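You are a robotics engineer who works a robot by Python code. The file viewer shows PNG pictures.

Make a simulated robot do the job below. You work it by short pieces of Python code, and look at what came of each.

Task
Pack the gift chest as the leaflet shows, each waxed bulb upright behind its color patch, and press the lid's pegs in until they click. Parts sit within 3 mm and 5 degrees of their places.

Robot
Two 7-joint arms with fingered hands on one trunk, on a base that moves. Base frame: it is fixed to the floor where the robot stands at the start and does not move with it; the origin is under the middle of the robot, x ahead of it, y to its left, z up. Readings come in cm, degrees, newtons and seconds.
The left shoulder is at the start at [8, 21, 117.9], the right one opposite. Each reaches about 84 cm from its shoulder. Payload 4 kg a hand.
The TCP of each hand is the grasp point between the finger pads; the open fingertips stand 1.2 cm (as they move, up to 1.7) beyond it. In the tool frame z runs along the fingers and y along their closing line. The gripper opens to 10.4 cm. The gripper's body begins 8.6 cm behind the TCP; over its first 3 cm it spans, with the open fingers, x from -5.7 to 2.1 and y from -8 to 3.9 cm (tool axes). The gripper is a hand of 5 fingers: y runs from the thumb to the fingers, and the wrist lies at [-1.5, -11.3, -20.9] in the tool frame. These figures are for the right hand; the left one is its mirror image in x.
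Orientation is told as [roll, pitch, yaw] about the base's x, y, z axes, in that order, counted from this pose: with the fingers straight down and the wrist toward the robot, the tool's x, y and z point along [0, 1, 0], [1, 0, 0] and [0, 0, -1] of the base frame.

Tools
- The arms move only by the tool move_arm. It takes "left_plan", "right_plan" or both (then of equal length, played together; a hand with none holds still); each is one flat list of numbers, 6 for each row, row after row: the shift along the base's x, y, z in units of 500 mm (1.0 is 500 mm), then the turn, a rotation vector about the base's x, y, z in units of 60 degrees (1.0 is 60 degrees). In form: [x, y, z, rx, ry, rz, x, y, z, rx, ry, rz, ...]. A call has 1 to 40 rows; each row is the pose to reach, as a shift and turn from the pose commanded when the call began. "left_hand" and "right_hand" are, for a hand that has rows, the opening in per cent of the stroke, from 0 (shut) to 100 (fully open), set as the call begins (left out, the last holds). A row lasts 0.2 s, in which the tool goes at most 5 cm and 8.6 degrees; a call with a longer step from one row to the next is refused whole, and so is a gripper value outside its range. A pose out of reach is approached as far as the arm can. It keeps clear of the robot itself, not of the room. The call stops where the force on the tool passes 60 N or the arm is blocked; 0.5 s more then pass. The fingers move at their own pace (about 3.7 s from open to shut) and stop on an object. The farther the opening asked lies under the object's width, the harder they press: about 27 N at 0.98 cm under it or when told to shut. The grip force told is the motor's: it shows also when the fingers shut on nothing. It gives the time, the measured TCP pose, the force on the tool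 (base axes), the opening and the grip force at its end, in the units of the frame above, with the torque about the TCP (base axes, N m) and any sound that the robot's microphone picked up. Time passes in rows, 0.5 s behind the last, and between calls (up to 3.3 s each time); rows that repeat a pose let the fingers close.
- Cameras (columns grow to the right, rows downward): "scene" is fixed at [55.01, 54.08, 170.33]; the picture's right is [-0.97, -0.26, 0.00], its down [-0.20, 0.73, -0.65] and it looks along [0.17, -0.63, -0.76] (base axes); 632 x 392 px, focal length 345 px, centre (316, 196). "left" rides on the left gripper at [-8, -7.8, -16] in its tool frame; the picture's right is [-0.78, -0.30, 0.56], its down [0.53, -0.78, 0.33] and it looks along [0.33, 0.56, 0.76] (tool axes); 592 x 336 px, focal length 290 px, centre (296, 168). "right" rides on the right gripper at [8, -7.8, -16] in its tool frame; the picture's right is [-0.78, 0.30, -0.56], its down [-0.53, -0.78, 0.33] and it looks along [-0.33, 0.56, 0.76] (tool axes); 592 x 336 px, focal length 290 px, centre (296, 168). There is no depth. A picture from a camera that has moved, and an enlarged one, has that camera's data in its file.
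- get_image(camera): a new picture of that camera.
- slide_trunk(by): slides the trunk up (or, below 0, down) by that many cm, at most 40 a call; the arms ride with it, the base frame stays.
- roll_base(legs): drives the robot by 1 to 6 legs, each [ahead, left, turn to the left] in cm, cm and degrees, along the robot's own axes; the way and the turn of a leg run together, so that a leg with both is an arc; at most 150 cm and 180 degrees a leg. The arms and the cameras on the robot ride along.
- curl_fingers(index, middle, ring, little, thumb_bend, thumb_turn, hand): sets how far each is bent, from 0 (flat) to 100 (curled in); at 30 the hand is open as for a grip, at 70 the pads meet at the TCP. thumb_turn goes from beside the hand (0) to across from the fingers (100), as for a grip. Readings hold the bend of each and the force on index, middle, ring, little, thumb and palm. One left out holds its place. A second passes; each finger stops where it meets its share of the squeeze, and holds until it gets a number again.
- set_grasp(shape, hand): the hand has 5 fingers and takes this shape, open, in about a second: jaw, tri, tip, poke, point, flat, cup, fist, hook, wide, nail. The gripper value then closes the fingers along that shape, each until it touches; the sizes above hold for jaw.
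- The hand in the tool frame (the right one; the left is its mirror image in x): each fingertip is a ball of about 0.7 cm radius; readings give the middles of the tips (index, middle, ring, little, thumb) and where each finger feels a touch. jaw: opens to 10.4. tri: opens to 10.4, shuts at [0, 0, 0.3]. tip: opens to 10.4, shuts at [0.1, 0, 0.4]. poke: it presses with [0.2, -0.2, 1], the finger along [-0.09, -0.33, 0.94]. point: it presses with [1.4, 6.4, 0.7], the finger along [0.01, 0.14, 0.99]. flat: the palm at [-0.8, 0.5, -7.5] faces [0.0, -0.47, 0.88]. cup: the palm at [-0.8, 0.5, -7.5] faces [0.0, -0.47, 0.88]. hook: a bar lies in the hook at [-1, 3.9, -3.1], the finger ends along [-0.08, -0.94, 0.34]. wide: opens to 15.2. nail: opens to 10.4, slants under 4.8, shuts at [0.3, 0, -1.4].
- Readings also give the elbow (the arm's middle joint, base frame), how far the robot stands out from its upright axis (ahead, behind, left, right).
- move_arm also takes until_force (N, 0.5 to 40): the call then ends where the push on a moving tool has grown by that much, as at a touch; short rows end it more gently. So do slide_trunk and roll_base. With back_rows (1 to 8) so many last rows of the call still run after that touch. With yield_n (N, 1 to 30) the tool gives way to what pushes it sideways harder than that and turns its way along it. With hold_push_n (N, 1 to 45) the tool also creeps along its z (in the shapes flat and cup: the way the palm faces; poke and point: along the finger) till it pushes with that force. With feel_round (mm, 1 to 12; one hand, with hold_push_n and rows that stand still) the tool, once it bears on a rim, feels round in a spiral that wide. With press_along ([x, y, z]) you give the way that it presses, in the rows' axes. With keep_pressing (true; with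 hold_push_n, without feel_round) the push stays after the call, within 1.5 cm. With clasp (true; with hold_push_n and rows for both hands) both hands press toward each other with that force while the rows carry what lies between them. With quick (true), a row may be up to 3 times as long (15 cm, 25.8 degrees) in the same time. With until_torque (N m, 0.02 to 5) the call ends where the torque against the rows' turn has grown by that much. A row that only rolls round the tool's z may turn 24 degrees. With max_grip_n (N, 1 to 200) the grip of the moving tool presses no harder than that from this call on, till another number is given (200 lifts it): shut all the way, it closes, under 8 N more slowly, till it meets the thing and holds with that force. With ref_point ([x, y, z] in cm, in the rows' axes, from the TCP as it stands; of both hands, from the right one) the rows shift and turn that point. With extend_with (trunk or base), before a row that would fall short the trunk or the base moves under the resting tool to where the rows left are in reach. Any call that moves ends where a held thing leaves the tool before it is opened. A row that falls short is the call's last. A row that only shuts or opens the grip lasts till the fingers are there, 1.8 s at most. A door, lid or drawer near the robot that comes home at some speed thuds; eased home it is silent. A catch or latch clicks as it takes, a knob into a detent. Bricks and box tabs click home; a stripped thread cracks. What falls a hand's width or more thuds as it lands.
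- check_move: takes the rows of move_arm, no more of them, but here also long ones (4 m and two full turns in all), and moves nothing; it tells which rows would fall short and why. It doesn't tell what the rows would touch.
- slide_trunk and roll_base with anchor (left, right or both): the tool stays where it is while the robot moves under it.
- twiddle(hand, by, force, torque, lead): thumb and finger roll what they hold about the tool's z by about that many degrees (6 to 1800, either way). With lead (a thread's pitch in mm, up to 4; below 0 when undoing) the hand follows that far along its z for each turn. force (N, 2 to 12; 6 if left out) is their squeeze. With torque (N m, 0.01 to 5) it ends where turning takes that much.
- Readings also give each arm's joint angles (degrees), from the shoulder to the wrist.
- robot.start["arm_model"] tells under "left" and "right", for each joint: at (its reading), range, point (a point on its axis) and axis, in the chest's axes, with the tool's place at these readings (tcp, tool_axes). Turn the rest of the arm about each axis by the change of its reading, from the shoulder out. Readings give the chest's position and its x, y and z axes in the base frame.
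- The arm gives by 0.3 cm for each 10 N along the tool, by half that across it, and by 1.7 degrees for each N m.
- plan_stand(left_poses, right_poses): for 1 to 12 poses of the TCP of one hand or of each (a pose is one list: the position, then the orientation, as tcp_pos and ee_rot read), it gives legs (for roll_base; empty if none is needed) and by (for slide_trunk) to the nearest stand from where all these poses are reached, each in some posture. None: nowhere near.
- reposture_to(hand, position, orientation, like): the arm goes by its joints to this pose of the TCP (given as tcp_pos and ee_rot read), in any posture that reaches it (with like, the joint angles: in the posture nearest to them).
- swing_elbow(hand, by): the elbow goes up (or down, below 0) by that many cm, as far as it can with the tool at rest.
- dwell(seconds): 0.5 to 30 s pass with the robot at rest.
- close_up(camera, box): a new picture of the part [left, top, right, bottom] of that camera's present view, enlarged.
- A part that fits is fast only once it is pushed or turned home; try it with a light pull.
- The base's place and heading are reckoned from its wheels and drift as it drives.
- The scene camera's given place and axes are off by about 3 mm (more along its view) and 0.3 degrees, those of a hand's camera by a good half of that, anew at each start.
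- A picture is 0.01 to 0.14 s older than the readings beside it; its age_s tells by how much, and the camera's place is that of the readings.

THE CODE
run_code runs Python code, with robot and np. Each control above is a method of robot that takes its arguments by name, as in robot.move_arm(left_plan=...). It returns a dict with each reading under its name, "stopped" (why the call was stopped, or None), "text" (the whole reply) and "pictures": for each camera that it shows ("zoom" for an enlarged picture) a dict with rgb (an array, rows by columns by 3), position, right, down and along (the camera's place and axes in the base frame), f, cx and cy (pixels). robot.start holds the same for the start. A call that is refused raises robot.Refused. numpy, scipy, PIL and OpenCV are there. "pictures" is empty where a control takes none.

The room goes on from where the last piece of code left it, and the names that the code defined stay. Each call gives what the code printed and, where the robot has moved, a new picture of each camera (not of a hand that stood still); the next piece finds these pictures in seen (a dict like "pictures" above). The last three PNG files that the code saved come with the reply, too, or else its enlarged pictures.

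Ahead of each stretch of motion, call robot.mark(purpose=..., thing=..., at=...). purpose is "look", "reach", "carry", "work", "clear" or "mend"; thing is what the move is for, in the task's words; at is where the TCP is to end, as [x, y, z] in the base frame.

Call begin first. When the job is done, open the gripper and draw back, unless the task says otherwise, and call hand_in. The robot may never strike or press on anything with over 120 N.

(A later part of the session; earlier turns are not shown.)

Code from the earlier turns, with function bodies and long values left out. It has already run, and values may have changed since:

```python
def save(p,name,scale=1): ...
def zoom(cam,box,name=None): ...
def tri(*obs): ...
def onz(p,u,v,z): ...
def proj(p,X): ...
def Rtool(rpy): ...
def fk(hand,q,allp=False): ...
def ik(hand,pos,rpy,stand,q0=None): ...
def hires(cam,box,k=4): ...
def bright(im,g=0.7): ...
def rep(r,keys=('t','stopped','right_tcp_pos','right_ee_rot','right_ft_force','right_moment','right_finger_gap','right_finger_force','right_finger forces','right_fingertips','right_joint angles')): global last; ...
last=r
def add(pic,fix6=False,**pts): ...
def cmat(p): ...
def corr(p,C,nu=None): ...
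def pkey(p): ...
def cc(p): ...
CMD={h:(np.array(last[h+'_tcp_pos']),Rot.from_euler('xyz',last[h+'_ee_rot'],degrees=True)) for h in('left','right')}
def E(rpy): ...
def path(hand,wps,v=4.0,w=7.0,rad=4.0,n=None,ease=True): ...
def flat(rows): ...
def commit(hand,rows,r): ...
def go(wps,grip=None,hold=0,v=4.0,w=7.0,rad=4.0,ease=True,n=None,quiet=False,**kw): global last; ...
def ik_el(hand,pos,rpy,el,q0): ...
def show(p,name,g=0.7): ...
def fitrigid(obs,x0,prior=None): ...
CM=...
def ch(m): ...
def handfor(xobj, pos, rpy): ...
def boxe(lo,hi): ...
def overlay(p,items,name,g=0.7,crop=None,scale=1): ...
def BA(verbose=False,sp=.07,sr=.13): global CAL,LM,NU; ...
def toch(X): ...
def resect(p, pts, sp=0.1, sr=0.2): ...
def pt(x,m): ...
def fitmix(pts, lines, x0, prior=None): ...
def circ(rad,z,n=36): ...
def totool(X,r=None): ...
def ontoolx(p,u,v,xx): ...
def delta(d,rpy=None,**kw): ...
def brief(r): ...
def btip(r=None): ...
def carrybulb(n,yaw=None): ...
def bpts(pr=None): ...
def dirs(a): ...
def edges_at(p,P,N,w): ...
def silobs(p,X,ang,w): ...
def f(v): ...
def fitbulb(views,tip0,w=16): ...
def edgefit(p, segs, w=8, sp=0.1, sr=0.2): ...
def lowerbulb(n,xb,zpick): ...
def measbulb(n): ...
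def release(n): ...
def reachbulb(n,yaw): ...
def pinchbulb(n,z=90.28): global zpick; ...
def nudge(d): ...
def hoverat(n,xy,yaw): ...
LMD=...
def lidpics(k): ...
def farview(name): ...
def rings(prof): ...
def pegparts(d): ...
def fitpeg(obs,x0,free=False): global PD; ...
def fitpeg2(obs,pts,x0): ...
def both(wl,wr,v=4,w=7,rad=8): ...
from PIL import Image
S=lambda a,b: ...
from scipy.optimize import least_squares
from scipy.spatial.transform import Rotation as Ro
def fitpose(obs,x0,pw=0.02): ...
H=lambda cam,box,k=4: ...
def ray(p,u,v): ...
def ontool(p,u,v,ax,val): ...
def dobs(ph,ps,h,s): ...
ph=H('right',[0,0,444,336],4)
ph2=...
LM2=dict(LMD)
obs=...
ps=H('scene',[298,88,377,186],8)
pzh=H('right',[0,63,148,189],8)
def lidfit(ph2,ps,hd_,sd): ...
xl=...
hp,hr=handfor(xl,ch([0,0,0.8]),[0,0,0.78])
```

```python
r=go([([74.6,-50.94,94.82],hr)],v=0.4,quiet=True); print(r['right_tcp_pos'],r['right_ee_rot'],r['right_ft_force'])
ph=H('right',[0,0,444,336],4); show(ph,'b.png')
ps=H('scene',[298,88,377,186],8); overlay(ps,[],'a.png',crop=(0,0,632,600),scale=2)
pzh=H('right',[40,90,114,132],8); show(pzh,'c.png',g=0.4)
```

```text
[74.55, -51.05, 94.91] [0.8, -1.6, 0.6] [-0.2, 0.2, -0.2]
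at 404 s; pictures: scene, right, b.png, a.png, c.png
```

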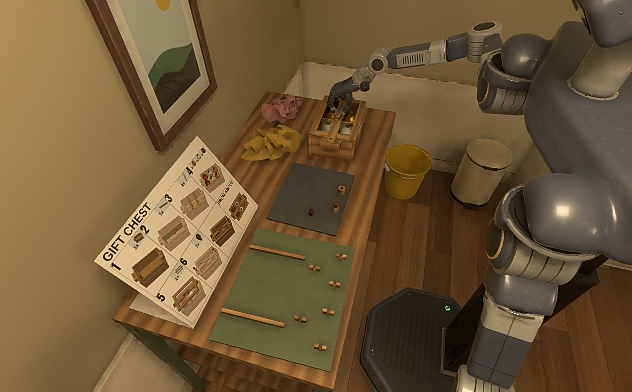

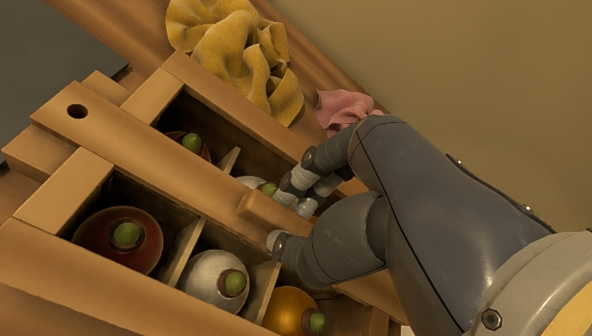

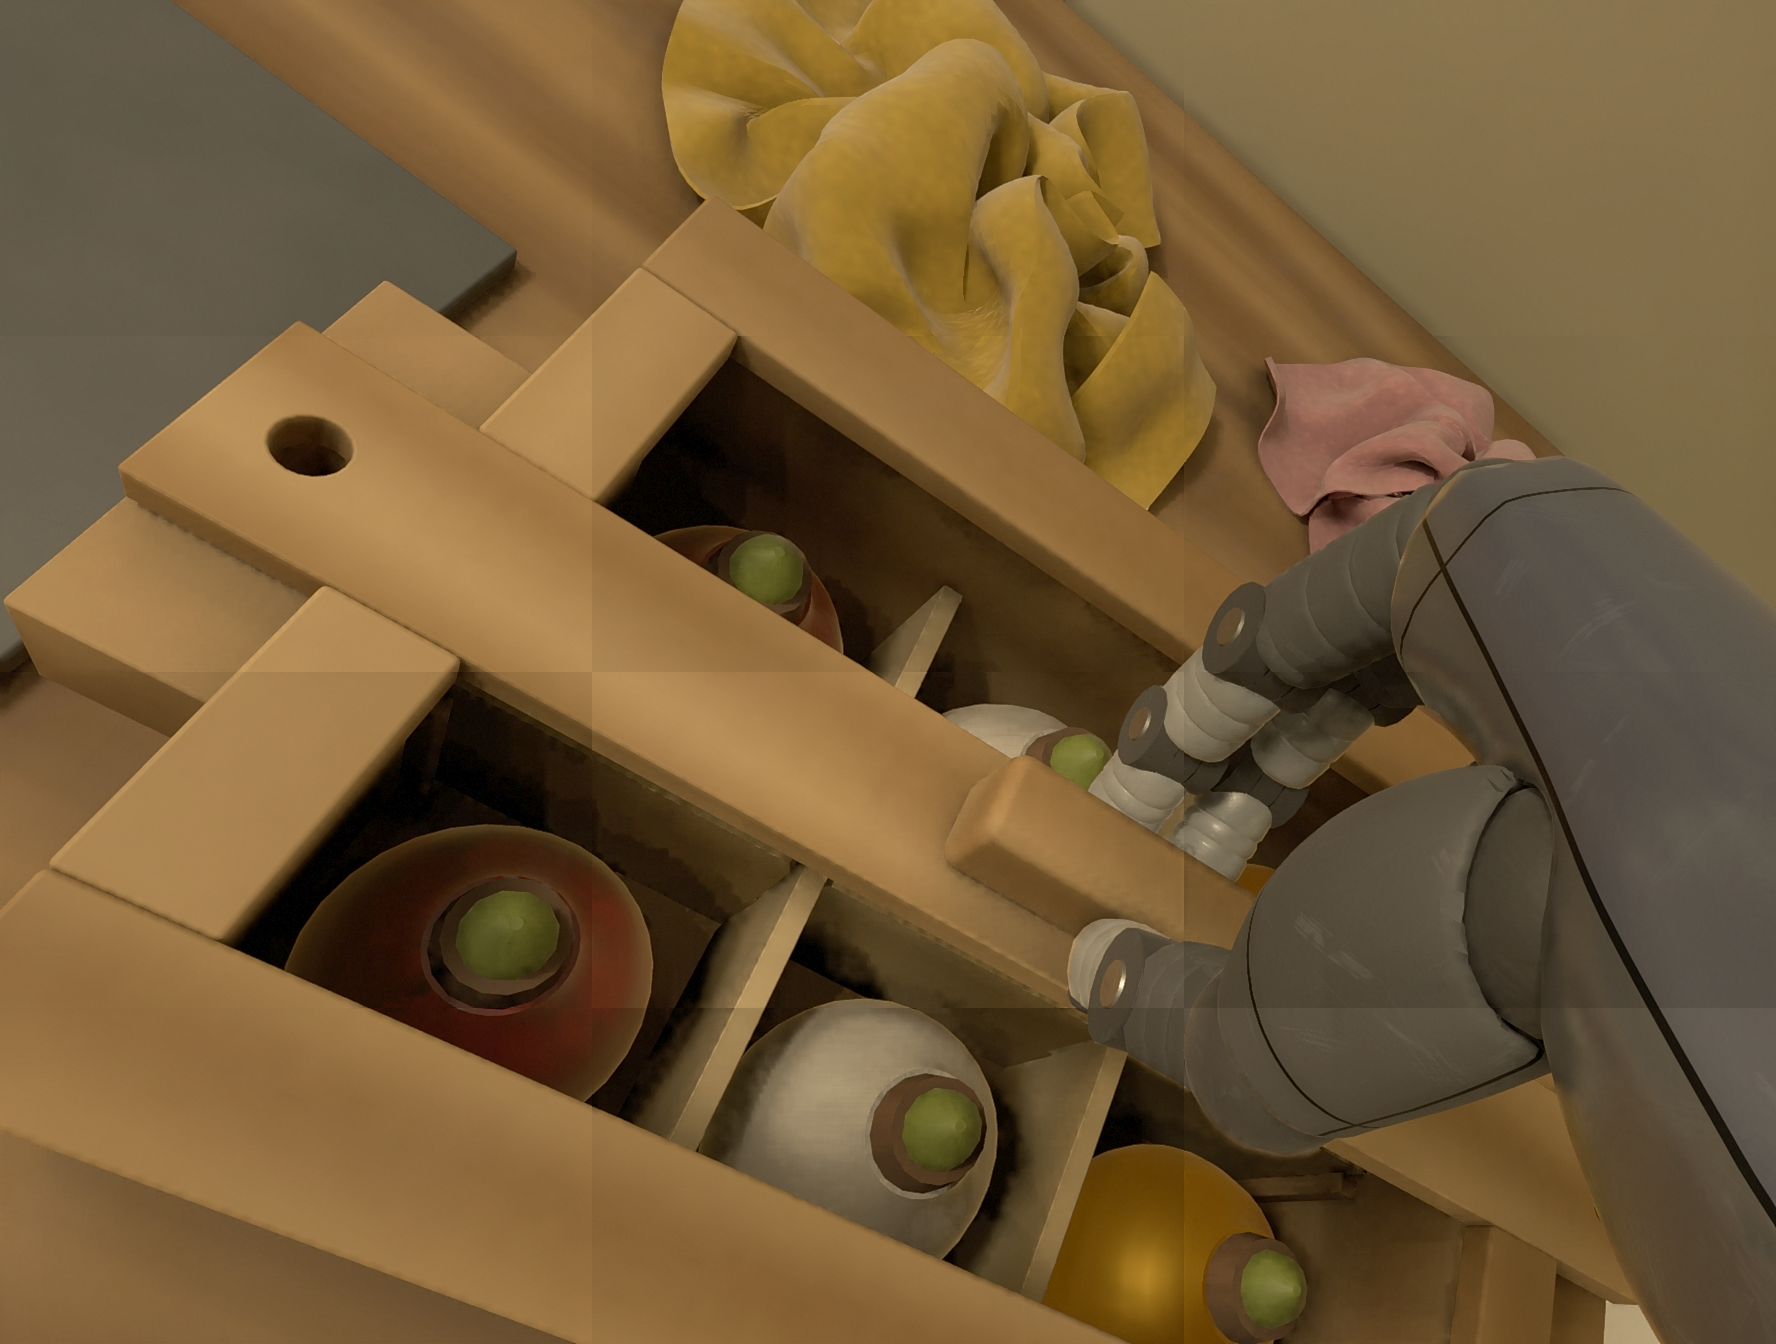

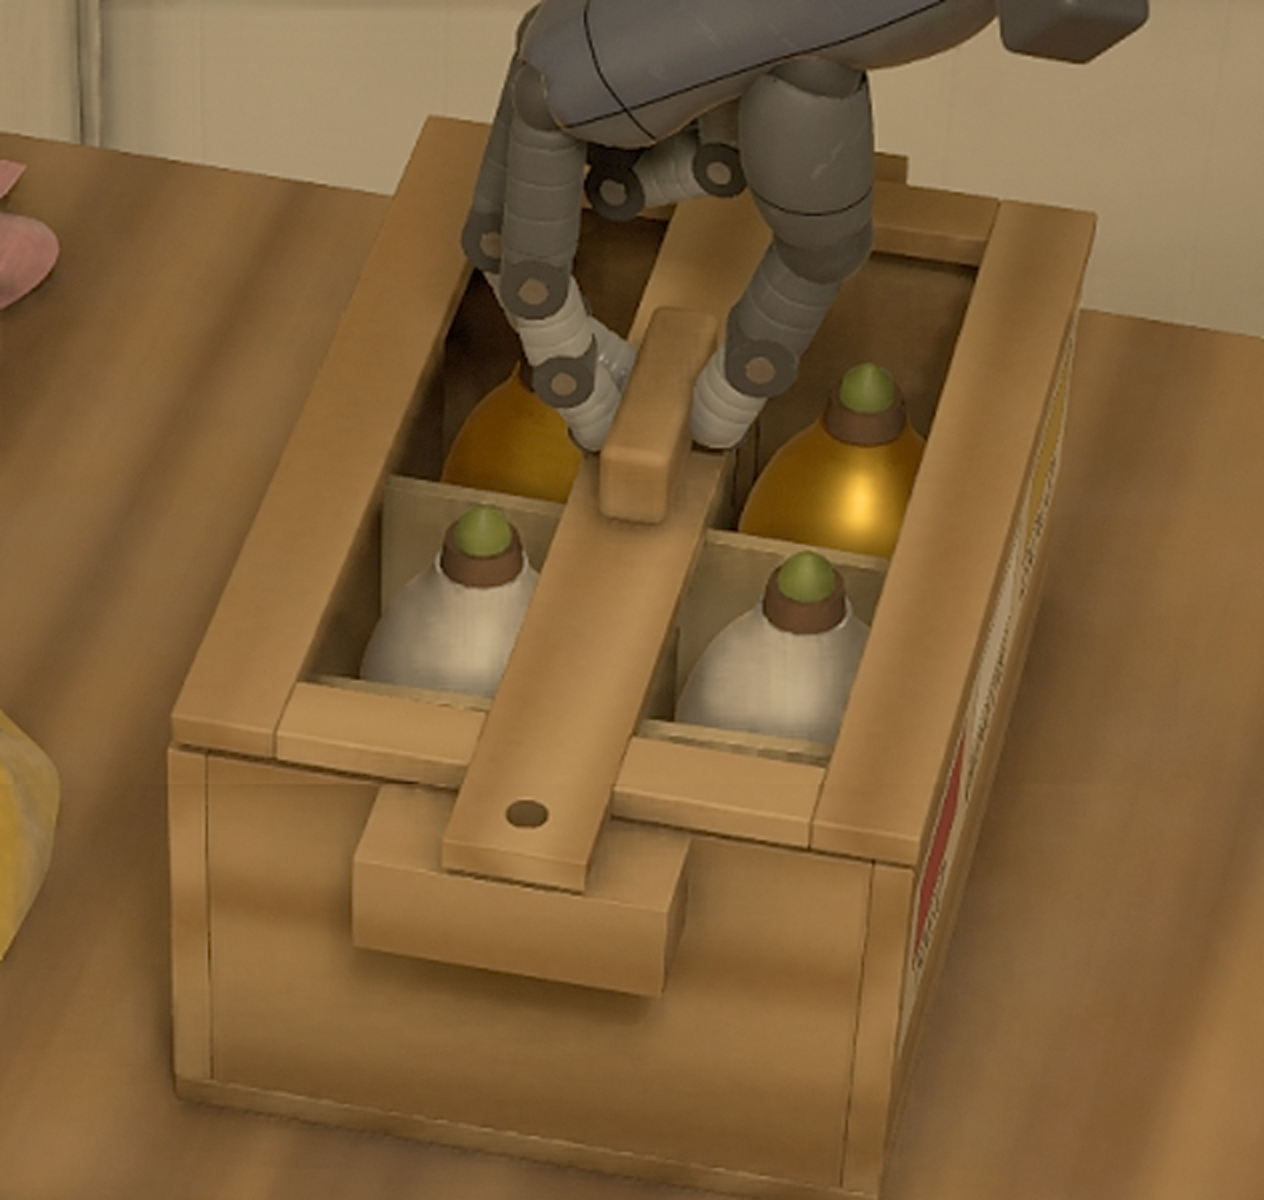

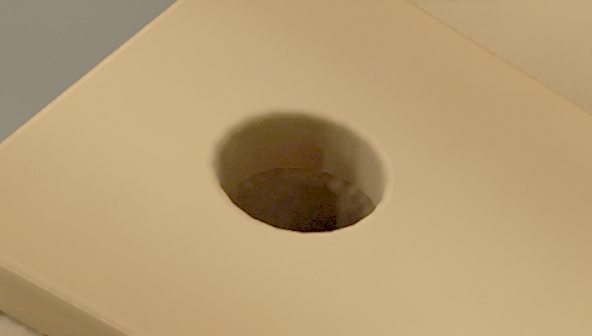

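```python
ph2=resect(ph,[(ch(CM['lug1']),(386,280)),(ch(CM['lug2']),(2,601)),(ch([-3.97,7.66,-1.26]),(517,923)),(ch([-3.84,-.06,-1.26]),(954,1127)),(ch([-3.84,-7.6,-1.26]),(1288,1286)),(ch([7.3,4.16,-4.11]),(946,585))])
xl=lidfit(ph2,ps,dict(le3=(299.5,319.5),le4=(117,468),lh2=(311,446),lc4=(713,194)),dict(lc4=(172,719),lc3=(919,839),lc1=(429,115),lc2=(1097,213),le3=(443,841),le4=(586,865),lh2=(527,813)))
```

```text
resect [-0.03 -0.05 -0.04 -0.21  0.17  0.19] [[1.3, -0.3], [0.3, 1.5], [-2.8, -0.8], [2.6, -1.0], [0.4, 0.6], [-2.1, -0.1]]
res [ 1.2  1.5 -0.4  1.3 -3.7 -0.5  0.7  1.  -0.8 -3.1 -1.1 -0.7 -0.   1.
 -0.8 -0.9 -2.  -1.3 -0.1 -1.2 -0.9  2.8]
[ 74.51 -50.78  93.32  -0.21   0.07   0.48] centre [-0.11 -0.05  0.9 ] far [ -0.18 -13.5    0.95] near [-0.04 13.4   0.86]
at 404 s; pictures: none, as the robot has not moved
```

```python
c=CMD['right'][0].copy(); Rn=Ro.from_euler('z',0.22,degrees=True)*CMD['right'][1]
r=go([(c+[0.08,0.02,0],Rn),(c+[0.08,0.02,-0.25],Rn)],v=0.15,rad=0.02,quiet=True); print(r['right_tcp_pos'],r['right_ee_rot'],r['right_ft_force'])
ph=H('right',[0,0,444,336],4); overlay(ph,[],'b.png',crop=(0,150,900,1000))
ps=H('scene',[298,88,377,186],8); overlay(ps,[],'a.png',crop=(0,0,632,600),scale=2)
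pzh=H('right',[40,90,114,132],8); show(pzh,'c.png',g=0.4)
```

```text
[74.62, -50.96, 94.75] [0.8, -1.6, 0.6] [0.4, 0.0, 1.1]
at 405 s; pictures: scene, b.png, a.png, c.png
```

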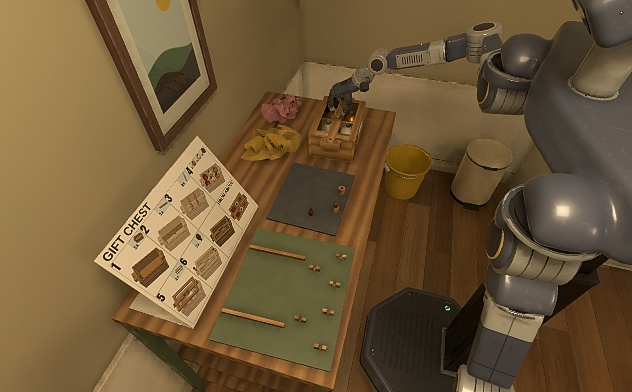

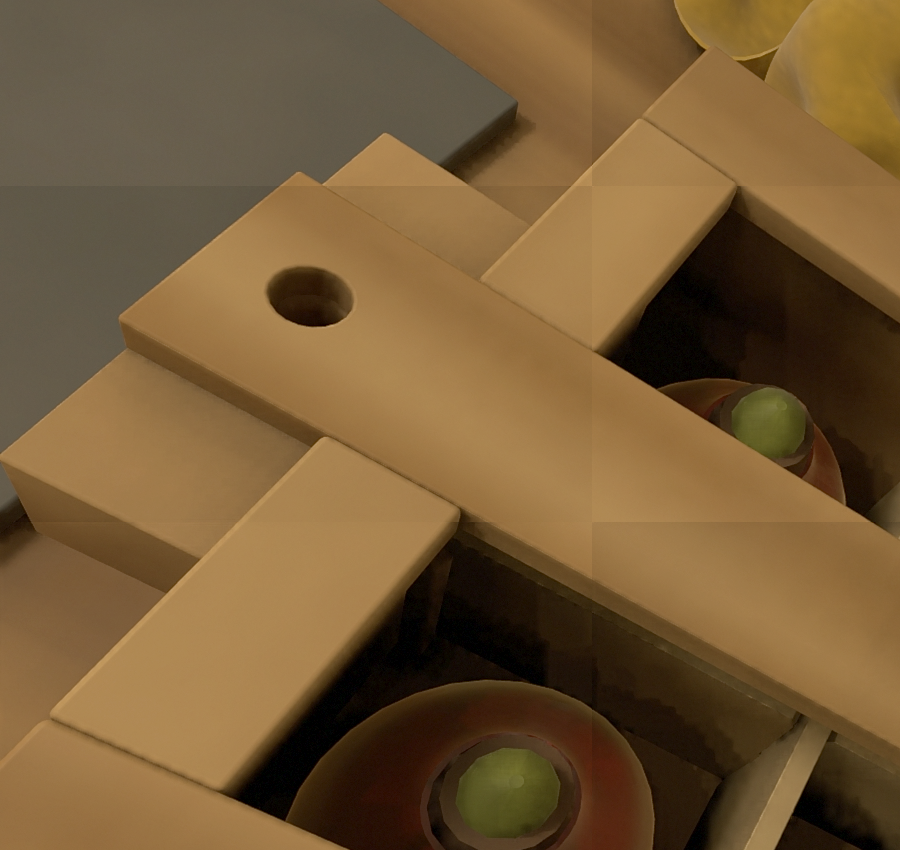

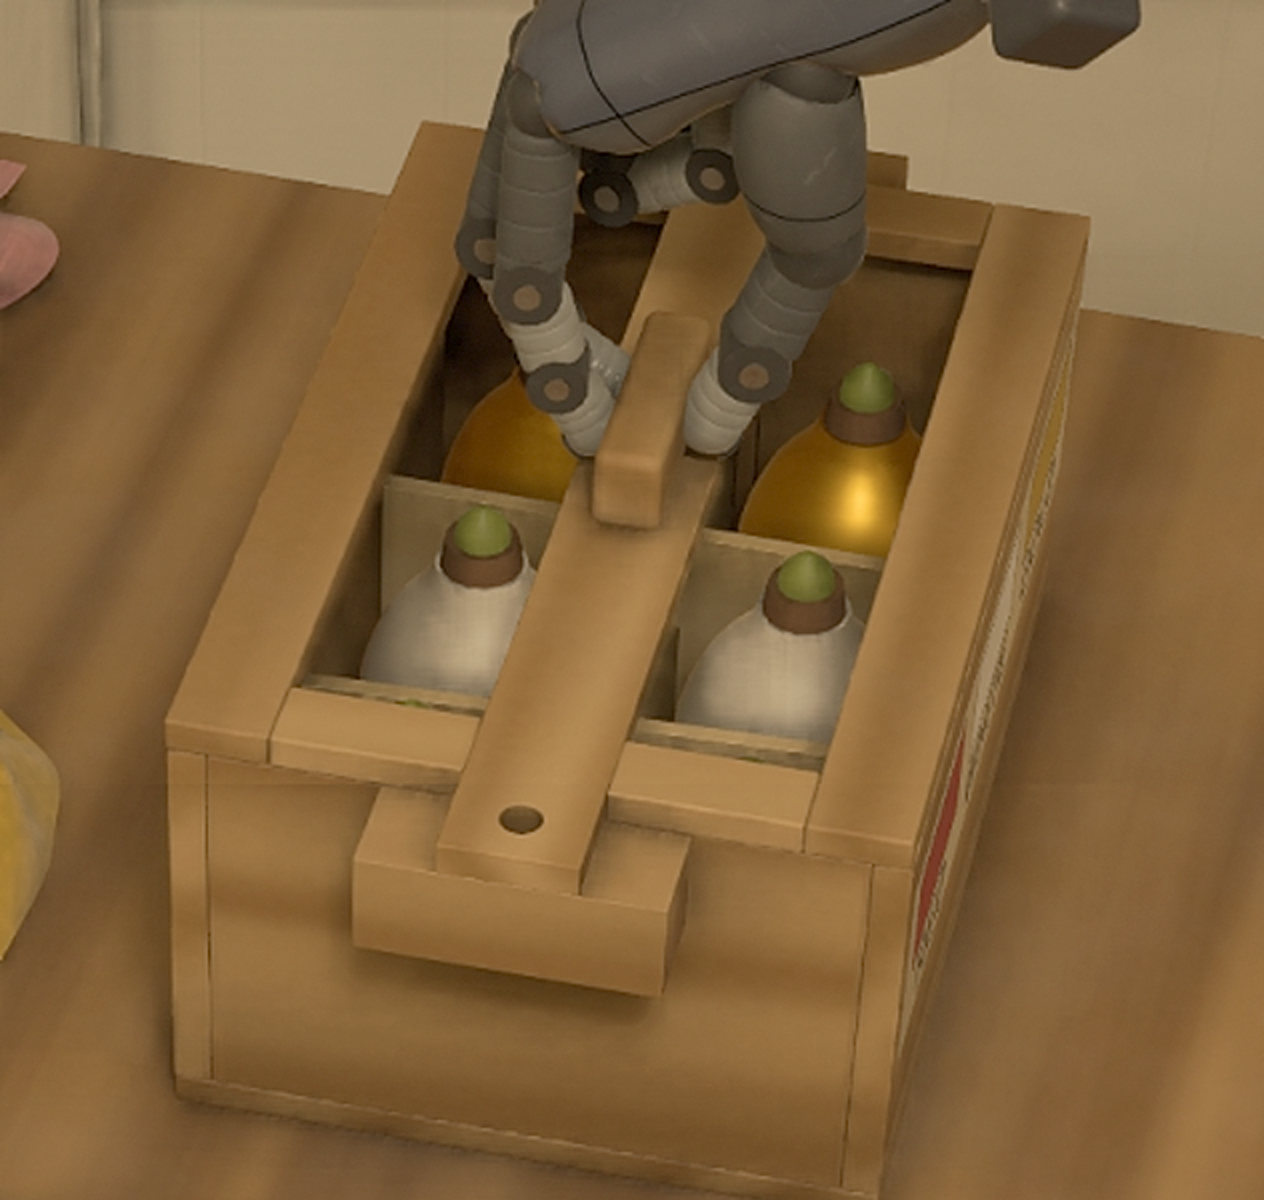

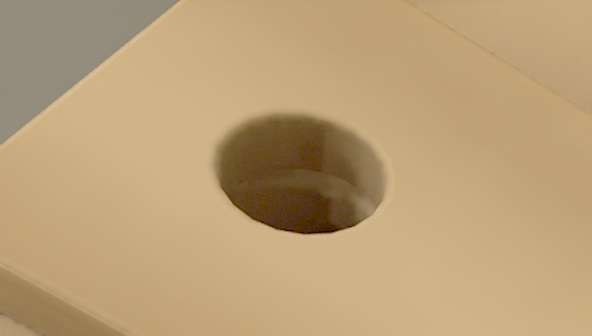

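```python
r=go([],grip=30,quiet=True)
PG=LM['peg1'].copy()
robot.mark(purpose="reach", thing="peg", at=[float(PG[0]),float(PG[1]),86.15])
c=CMD['right'][0].copy()
r=go([([c[0],c[1],98],None),([73.5,-46,101],[0,-1,-7])],v=3,rad=1.5,quiet=True)
plid=H('right',[0,0,444,336],4); plids=H('scene',[298,78,377,176],8)
r=robot.set_grasp(shape='tip',hand='right')
r=go([([PG[0]-0.04,PG[1]-0.04,99],[0,0,-45]),([PG[0]-0.04,PG[1]-0.04,88.6],None)],grip=28,v=3.2,rad=4)
ph=H('right',[222,168,370,252],8); show(ph,'b.png')
overlay(plids,[],'a.png',crop=(0,0,632,600),scale=2)
ps=H('scene',[296,178,375,227],8); show(ps,'c.png')
print(proj(ph,PG),proj(ps,PG))
```

```text
t 413.3
stopped None
right_tcp_pos [67.1, -15.25, 88.5]
right_ee_rot [0.0, -0.2, -44.9]
right_ft_force [0.1, -0.2, 0.5]
right_moment [-0.01, 0.04, 0.03]
right_finger_gap 3.11
right_finger_force 0.1
right_finger forces [0.1, 0.1, 0.1, 0.0, 0.1, 0.0]
right_fingertips [[0.12, 2.08, 0.37], [-0.98, -0.48, -4.7], [-2.5, -0.73, -5.67], [-3.6, -0.94, -6.21], [-0.02, -2.29, 0.31]]
right_joint angles [25.8, 69.6, -114.7, 100.2, 35.6, -95.4, 131.7]
* right joints allow a turn about the tool's z of [60.0, -360.0]
cmd [ 67.33 -15.34  88.6 ] [  0.   0. -45.]
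[408.33197263 459.22436004] [316.83671026 196.65107819]
at 413 s; pictures: scene, right, b.png, a.png, c.png
```

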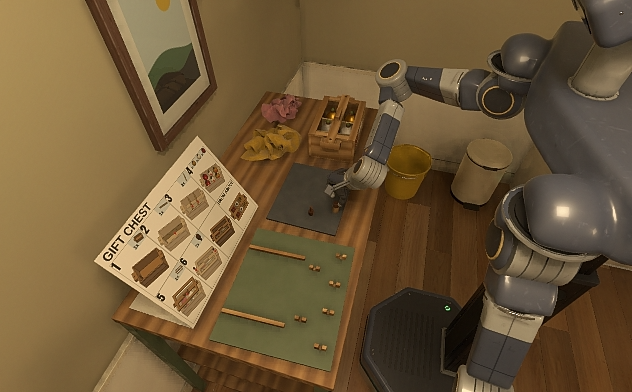

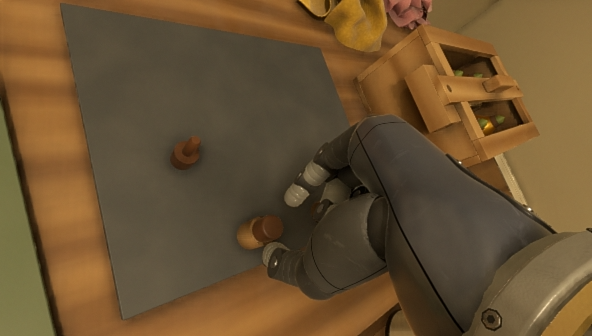

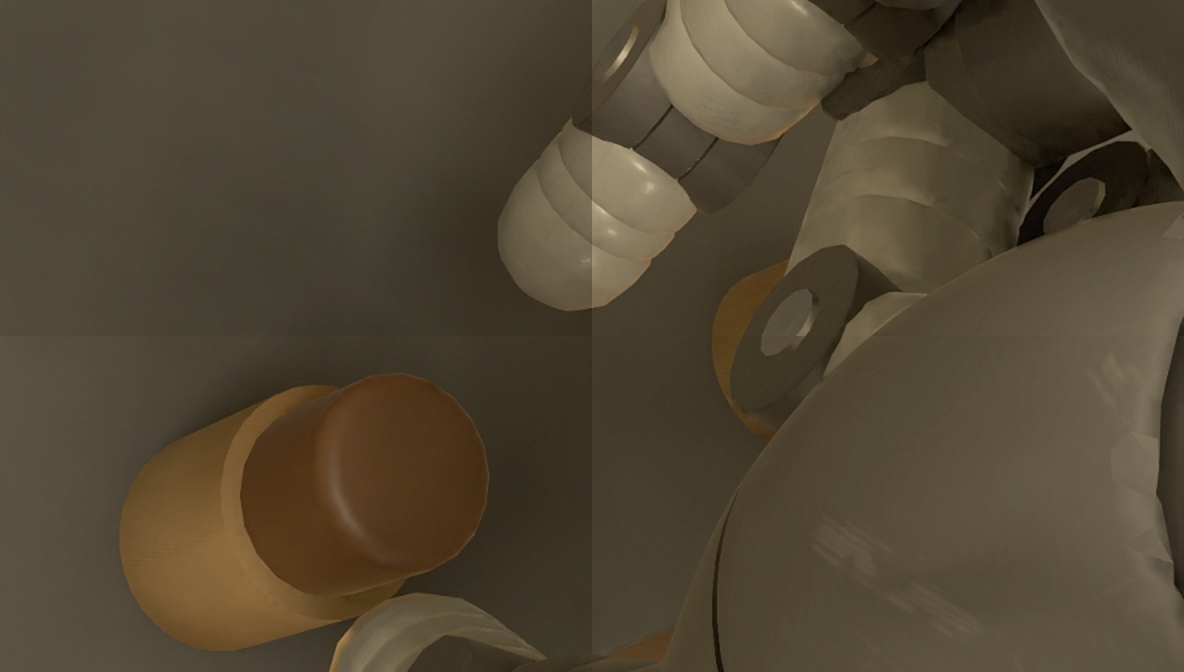

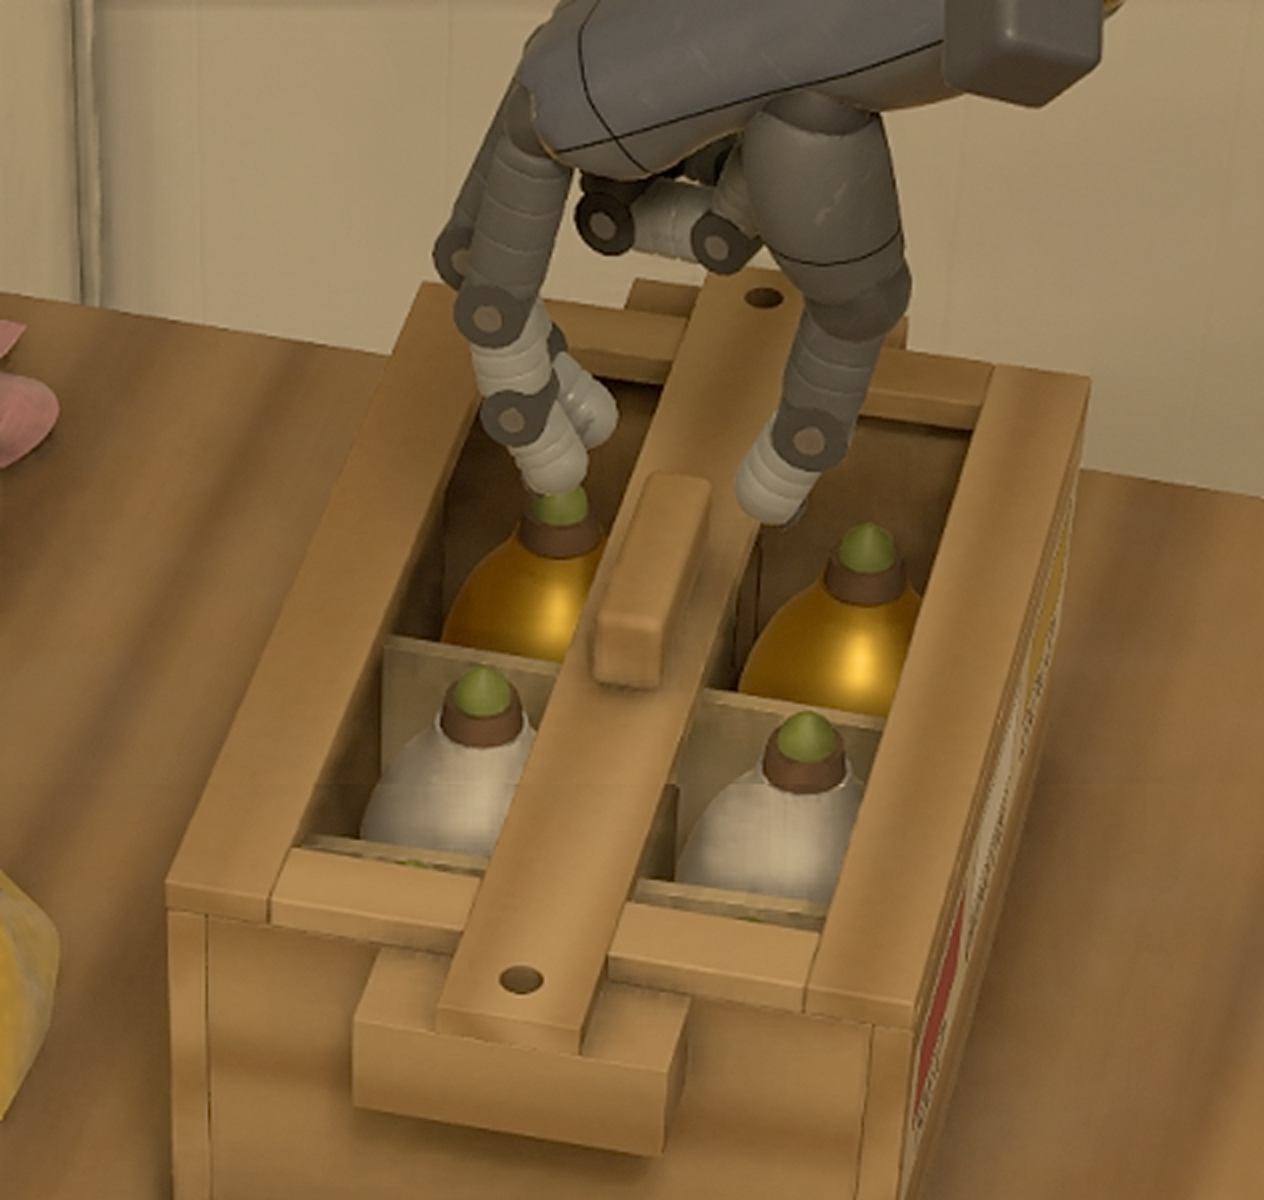

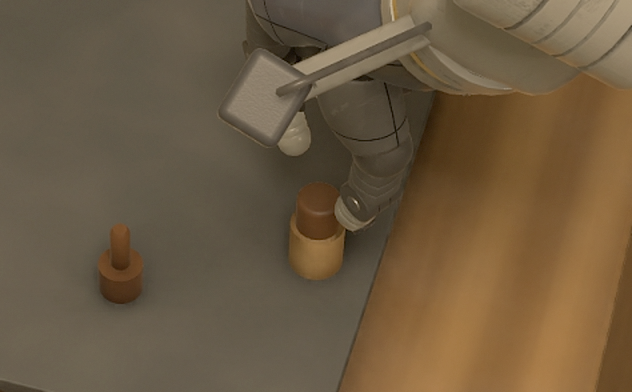

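```python
print('far hole',toch(onz(plids,764/2,297/2,93.21)),'near',toch(onz(plids,521/2,979/2,93.21)))
import cv2
from scipy.spatial import ConvexHull
th=np.linspace(0,2*np.pi,48,endpoint=False)
def pring(r,z): return np.c_[r*np.cos(th),r*np.sin(th),np.full(48,z)]
# peg frame: origin at head top, z up; shaft goes down
PH=np.vstack([pring(.72,0),pring(.83,-.05),pring(.87,-.15),pring(.87,-1.77)]); PS=np.vstack([pring(.395,-1.77),pring(.395,-3.72),pring(.28,-3.92)])
PARTS=dict(h=PH,s=PS,t=pring(.28,-3.92),u=pring(.87,-1.77))
def projN(p,X):
    d=X-np.array(p['position']); z=d@np.array(p['along'])
    return np.c_[p['cx']+p['f']*(d@np.array(p['right']))/z,p['cy']+p['f']*(d@np.array(p['down']))/z]
def pegX(x,M,R0): return x[:3]+(Ro.from_rotvec(np.radians(R0.apply([x[3],x[4],0])))*R0).apply(M)
def pegfit(obs,x0,R0=Ro.identity(),pw=(.05,.05,.05,.02,.02)):
    x0=np.array(x0,float)
    def f(x):
        o=[]
        for p,part,pts,w in obs:
            eq=ConvexHull(projN(p,pegX(x,PARTS[part],R0))).equations
            o.append(w*(np.array(pts,float)@eq[:,:2].T+eq[:,2]).max(1))
        return np.concatenate(o+[np.array(pw)*(x-x0)])
    s=least_squares(f,x0,diff_step=None,x_scale=[.1,.1,.1,1,1]); x=s.x
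    cov=np.linalg.inv(s.jac.T@s.jac)
    print('res',np.round(s.fun[:-5],1),'sd',np.round(np.sqrt(np.diag(cov)),2))
    a,b=pegX(x,np.array([[0,0,0],[0,0,-3.92]]),R0); print('top',np.round(a,2),'tip',np.round(b,2),'tilt',np.round(x[3:],1))
    return x,a,b
def pegdraw(p,x,name,R0=Ro.identity(),g=0.6,scale=1,extra=[]):
    im=np.ascontiguousarray((255*(p['rgb']/255.)**g).astype(np.uint8)); im=cv2.resize(im,None,fx=scale,fy=scale,interpolation=cv2.INTER_CUBIC)
    for X,col in [(pegX(x,PARTS[k],R0),(0,255,0)) for k in 'hst']+[(e,(255,0,255)) for e in extra]:
        uv=projN(p,X); uv=uv[ConvexHull(uv).vertices]
        cv2.polylines(im,[((uv*scale-.5)*16).astype(np.int32)],True,col,1,cv2.LINE_AA,4)
    Image.fromarray(im).save(name)
x,a,b=pegfit([(ph,'h',[(398,373),(460,402),(489,472),(465,547),(420,575),(370,590),(300,590),(241,497),(272,423),(330,393)],1)],[*PG,0,0],pw=(.1,.1,20,1,1))
r=go([([a[0]+0.03,a[1]-0.08,86.17],None)],grip=26,v=1.3,quiet=True); print(r['right_tcp_pos'],r['right_ee_rot'],totool(a),r['right_fingertips'][0],r['right_fingertips'][4])
ph=H('right',[222,168,370,252],8); pegdraw(ph,x,'b.png')
```

```text
far hole [ -0.03 -13.54   0.8 ] near [ 0.06 13.45  0.8 ]
res [ 2.2  0.1 -1.8  0.2  3.4  4.3 -0.5 -2.1  1.7  4.1] sd [0.01 0.03 0.04 0.65 0.36]
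top [ 67.27 -15.23  86.67] tip [ 67.29 -15.33  82.75] tilt [-1.5 -0.2]
[67.25, -15.29, 86.26] [0.0, -0.2, -44.9] [ 0.06 -0.02 -0.41] [0.01, 1.95, 0.34] [0.02, -2.2, 0.33]
at 415 s; pictures: scene, right, b.png
```

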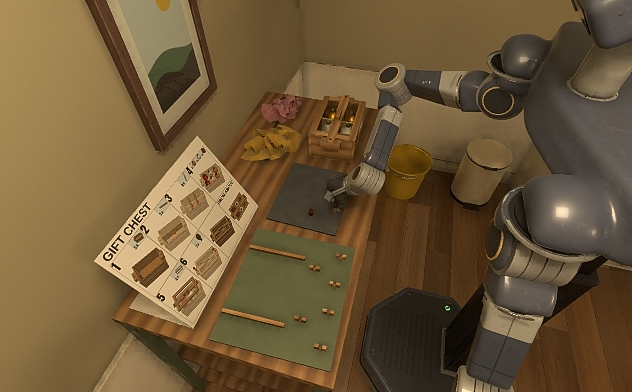

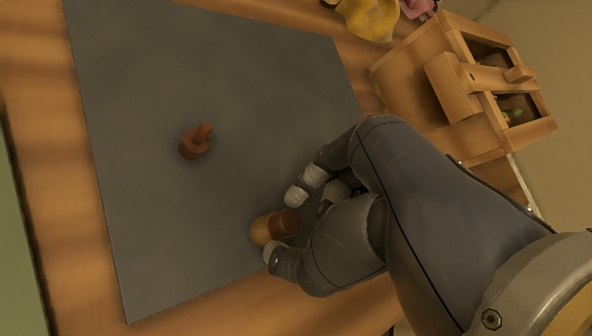

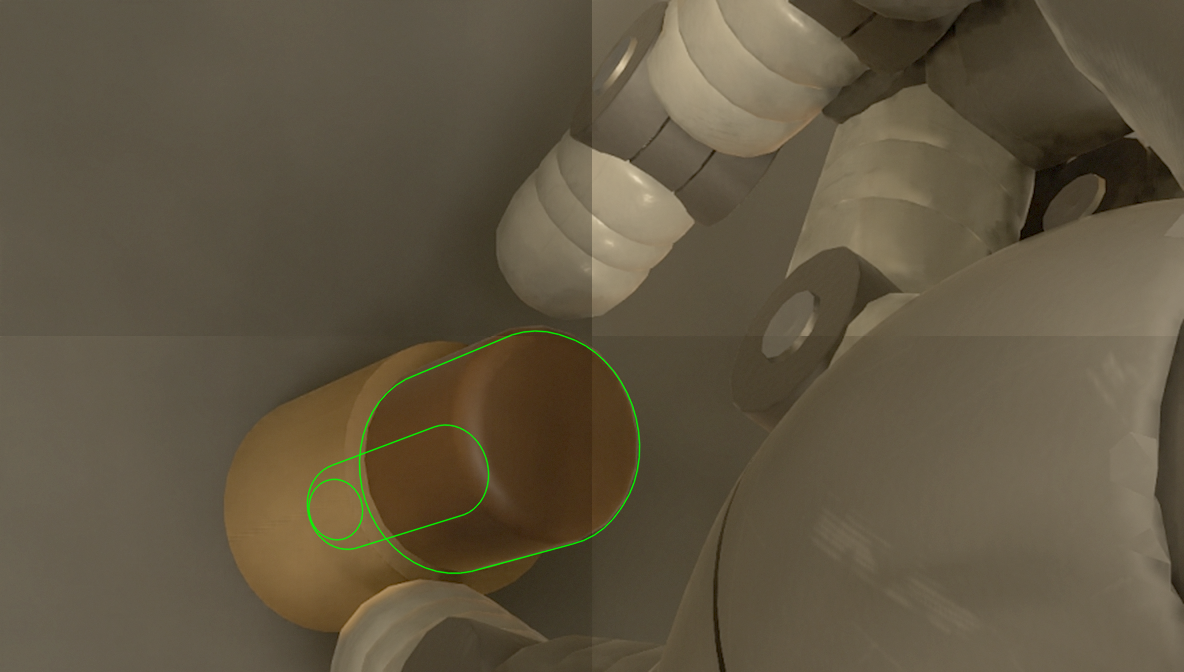

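```python
PH=np.vstack([pring(.68,0),pring(.78,-.025),pring(.85,-.08),pring(.895,-.22),pring(.895,-1.76)]); PARTS['h']=PH; PARTS['u']=pring(.895,-1.76)
r=go([],grip=0,max_grip_n=6)
ph=H('right',[222,168,370,252],8); show(ph,'b.png',g=0.55)
```

```text
t 416.0
stopped None
right_tcp_pos [67.24, -15.3, 86.27]
right_ee_rot [0.0, -0.2, -44.9]
right_ft_force [0.2, 0.7, -0.2]
right_moment [0.0, -0.01, 0.0]
right_finger_gap 1.3
right_finger_force 5.7
right_finger forces [6.1, 0.1, 0.0, 0.0, 6.1, 0.0]
right_fingertips [[0.09, 1.34, 0.45], [-0.85, -0.37, -5.09], [-2.49, -0.66, -5.9], [-3.64, -0.67, -6.51], [-0.02, -1.47, 0.38]]
right_joint angles [25.1, 67.9, -117.1, 97.1, 33.9, -92.6, 132.7]
* left_mean force [0.12, 0.17, -0.09]
* right_mean force [0.08, 0.01, 0.05]
* right_touch [[0.03, 0.93, 0.41], None, None, None, [0.0, -0.95, 0.36]]
* right joints allow a turn about the tool's z of [70.0, -360.0]
cmd [ 67.3  -15.31  86.17] [  0.   0. -45.]
at 416 s; pictures: scene, right, b.png
```

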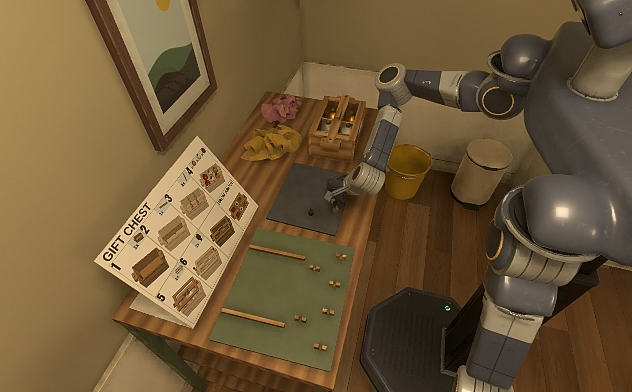

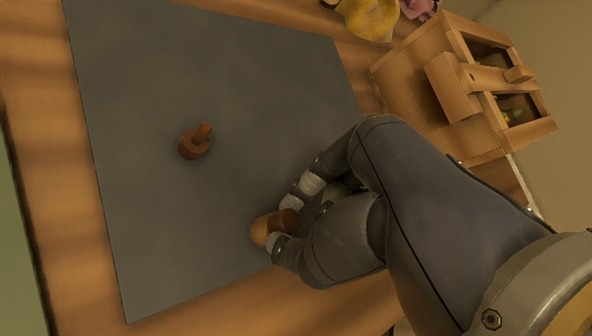

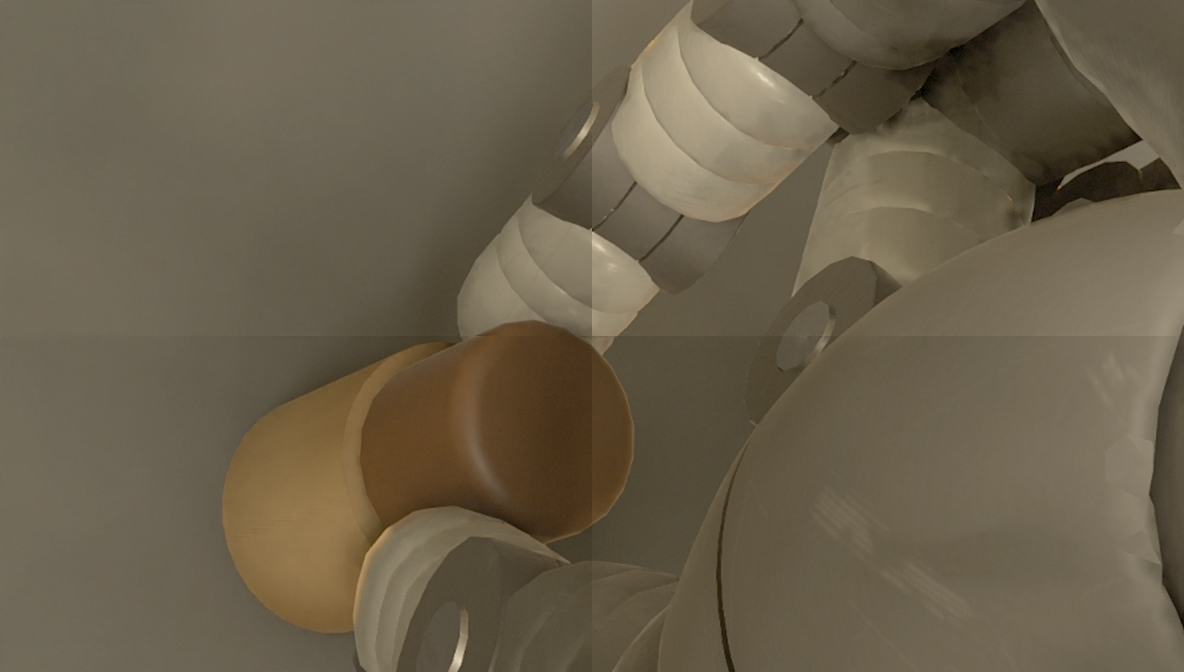

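```python
HFar=ch([-0.02,-13.48,0.8]); print(HFar)
robot.mark(purpose="carry", thing="peg", at=[float(HFar[0]),float(HFar[1]),94.8])
c=CMD['right'][0].copy()
r=go([(c+[0,0,2.8],None),(c+[0,0,7],None)],v=1.1)
ph=H('right',[222,168,370,252],8); show(ph,'b.png',g=0.55)
ps=H('scene',[296,168,375,217],8); overlay(ps,[],'a.png',crop=(200,60,450,300),scale=4)
```

```text
[ 74.77431111 -64.21054264  93.21200199]
t 418.3
stopped None
right_tcp_pos [67.34, -15.32, 93.17]
right_ee_rot [0.0, -0.2, -44.9]
right_ft_force [0.3, 0.4, 1.1]
right_moment [-0.05, 0.04, 0.01]
right_finger_gap 1.22
right_finger_force 6.0
right_finger forces [5.9, 0.0, 0.0, 0.0, 6.0, 0.0]
right_fingertips [[0.06, 1.23, 0.36], [-0.81, -0.27, -5.91], [-2.54, -0.35, -6.47], [-3.69, -0.6, -7.0], [-0.02, -1.47, 0.38]]
right_joint angles [26.3, 75.0, -109.8, 105.1, 41.1, -99.8, 130.0]
* right_touch [[0.05, 0.8, 0.44], None, None, None, [0.07, -0.92, 0.3]]
* right joints allow a turn about the tool's z of [60.0, -90.0]
cmd [ 67.3  -15.31  93.17] [  0.   0. -45.]
at 418 s; pictures: scene, right, b.png, a.png
```

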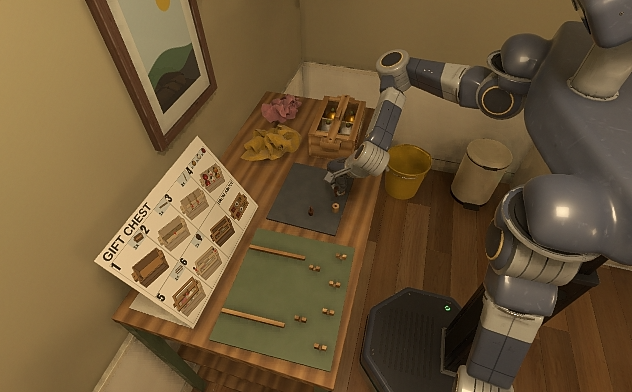

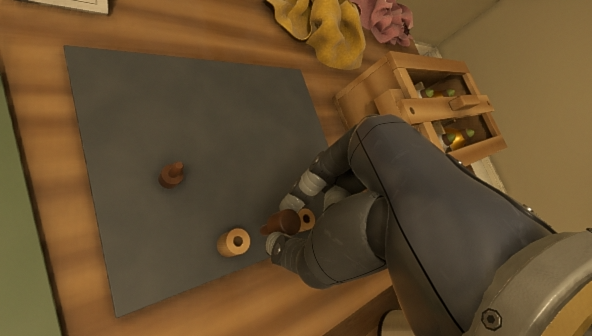

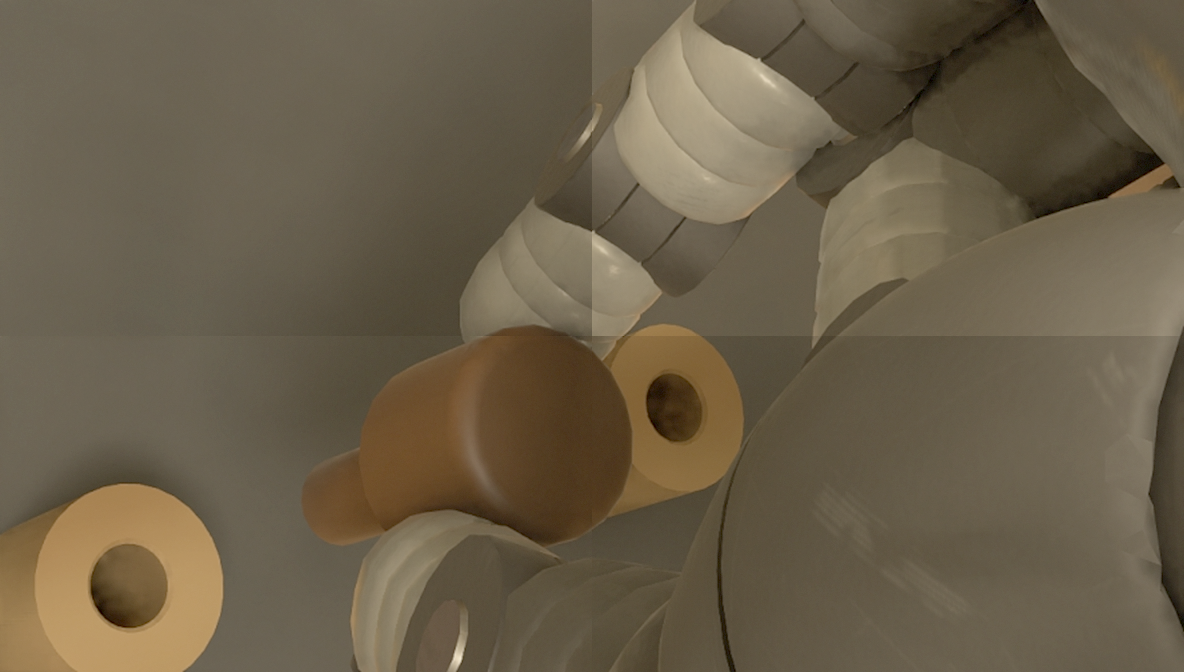

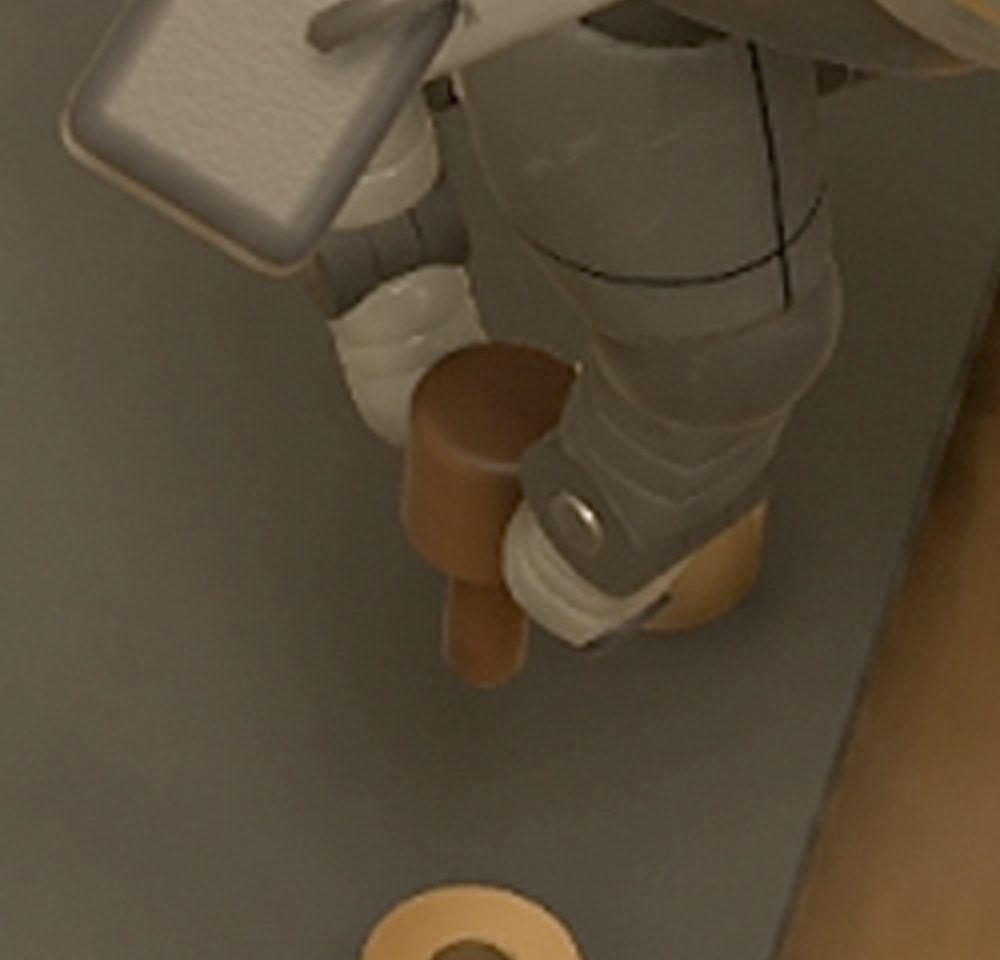

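```python
hobs=lambda p:[(p,'h',[(533,325),(590,350),(622,392),(632,440),(620,497),(580,534),(460,346),(400,373),(370,408),(360,452),(367,500)],1),(p,'s',[(345,453),(325,461),(307,479),(302,500),(310,527),(340,545),(370,539)],1)]
sc_=lambda L:[(200+u/4,60+v/4) for u,v in L]
T=np.array(last['right_tcp_pos'])
x,a,b=pegfit(hobs(ph)+[(ps,'h',sc_([(497,343),(412,410),(405,510),(440,570)]),1),(ps,'s',sc_([(446,640),(485,687),(526,640)]),1)],[T[0],T[1],T[2]+0.3,0,0],pw=(.1,.1,20,.05,.05))
print(totool(a),totool(b))
PT=np.array(totool(b)); PTOP=np.array(totool(a))
hp,hr=handfor(np.r_[b,x[3],x[4],0],HFar+[0,0,0.7],[0,0,0]); print(hp,hr.as_euler('xyz',degrees=True))
wps=[([68,-19,102],None),(hp+[0,0,4.5],hr),(hp,hr)]
print(robot.check_move(right_plan=flat(path('right',wps,v=3.5,rad=3)))['text'])
```

```text
res [ 1.1 -2.3 -1.2 -1.9  0.8  0.6  2.2  0.9 -1.6 -3.  -1.9  1.6  1.3 -0.1
  0.   0.4  0.8  2.3 -3.  -0.2  0.   0.4  0.6  0.5 -1. ] sd [0.   0.03 0.03 0.21 0.12]
top [ 67.32 -15.48  93.34] tip [ 67.33 -15.47  89.42] tilt [ 0.2 -0.2]
[-0.13  0.1  -0.17] [-0.11  0.09  3.75]
[ 74.75916236 -64.03655649  97.65734396] [ -0.30093109   0.00379062 -45.00040503]
every row is in reach
right fingertips at the last pose, as now bent (base frame): [[75.6, -64.9, 97.3], [73.9, -64.4, 103.6], [72.7, -65.6, 104.3], [71.7, -66.3, 104.8], [73.6, -63.0, 97.4]]
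at 418 s; pictures: scene
```

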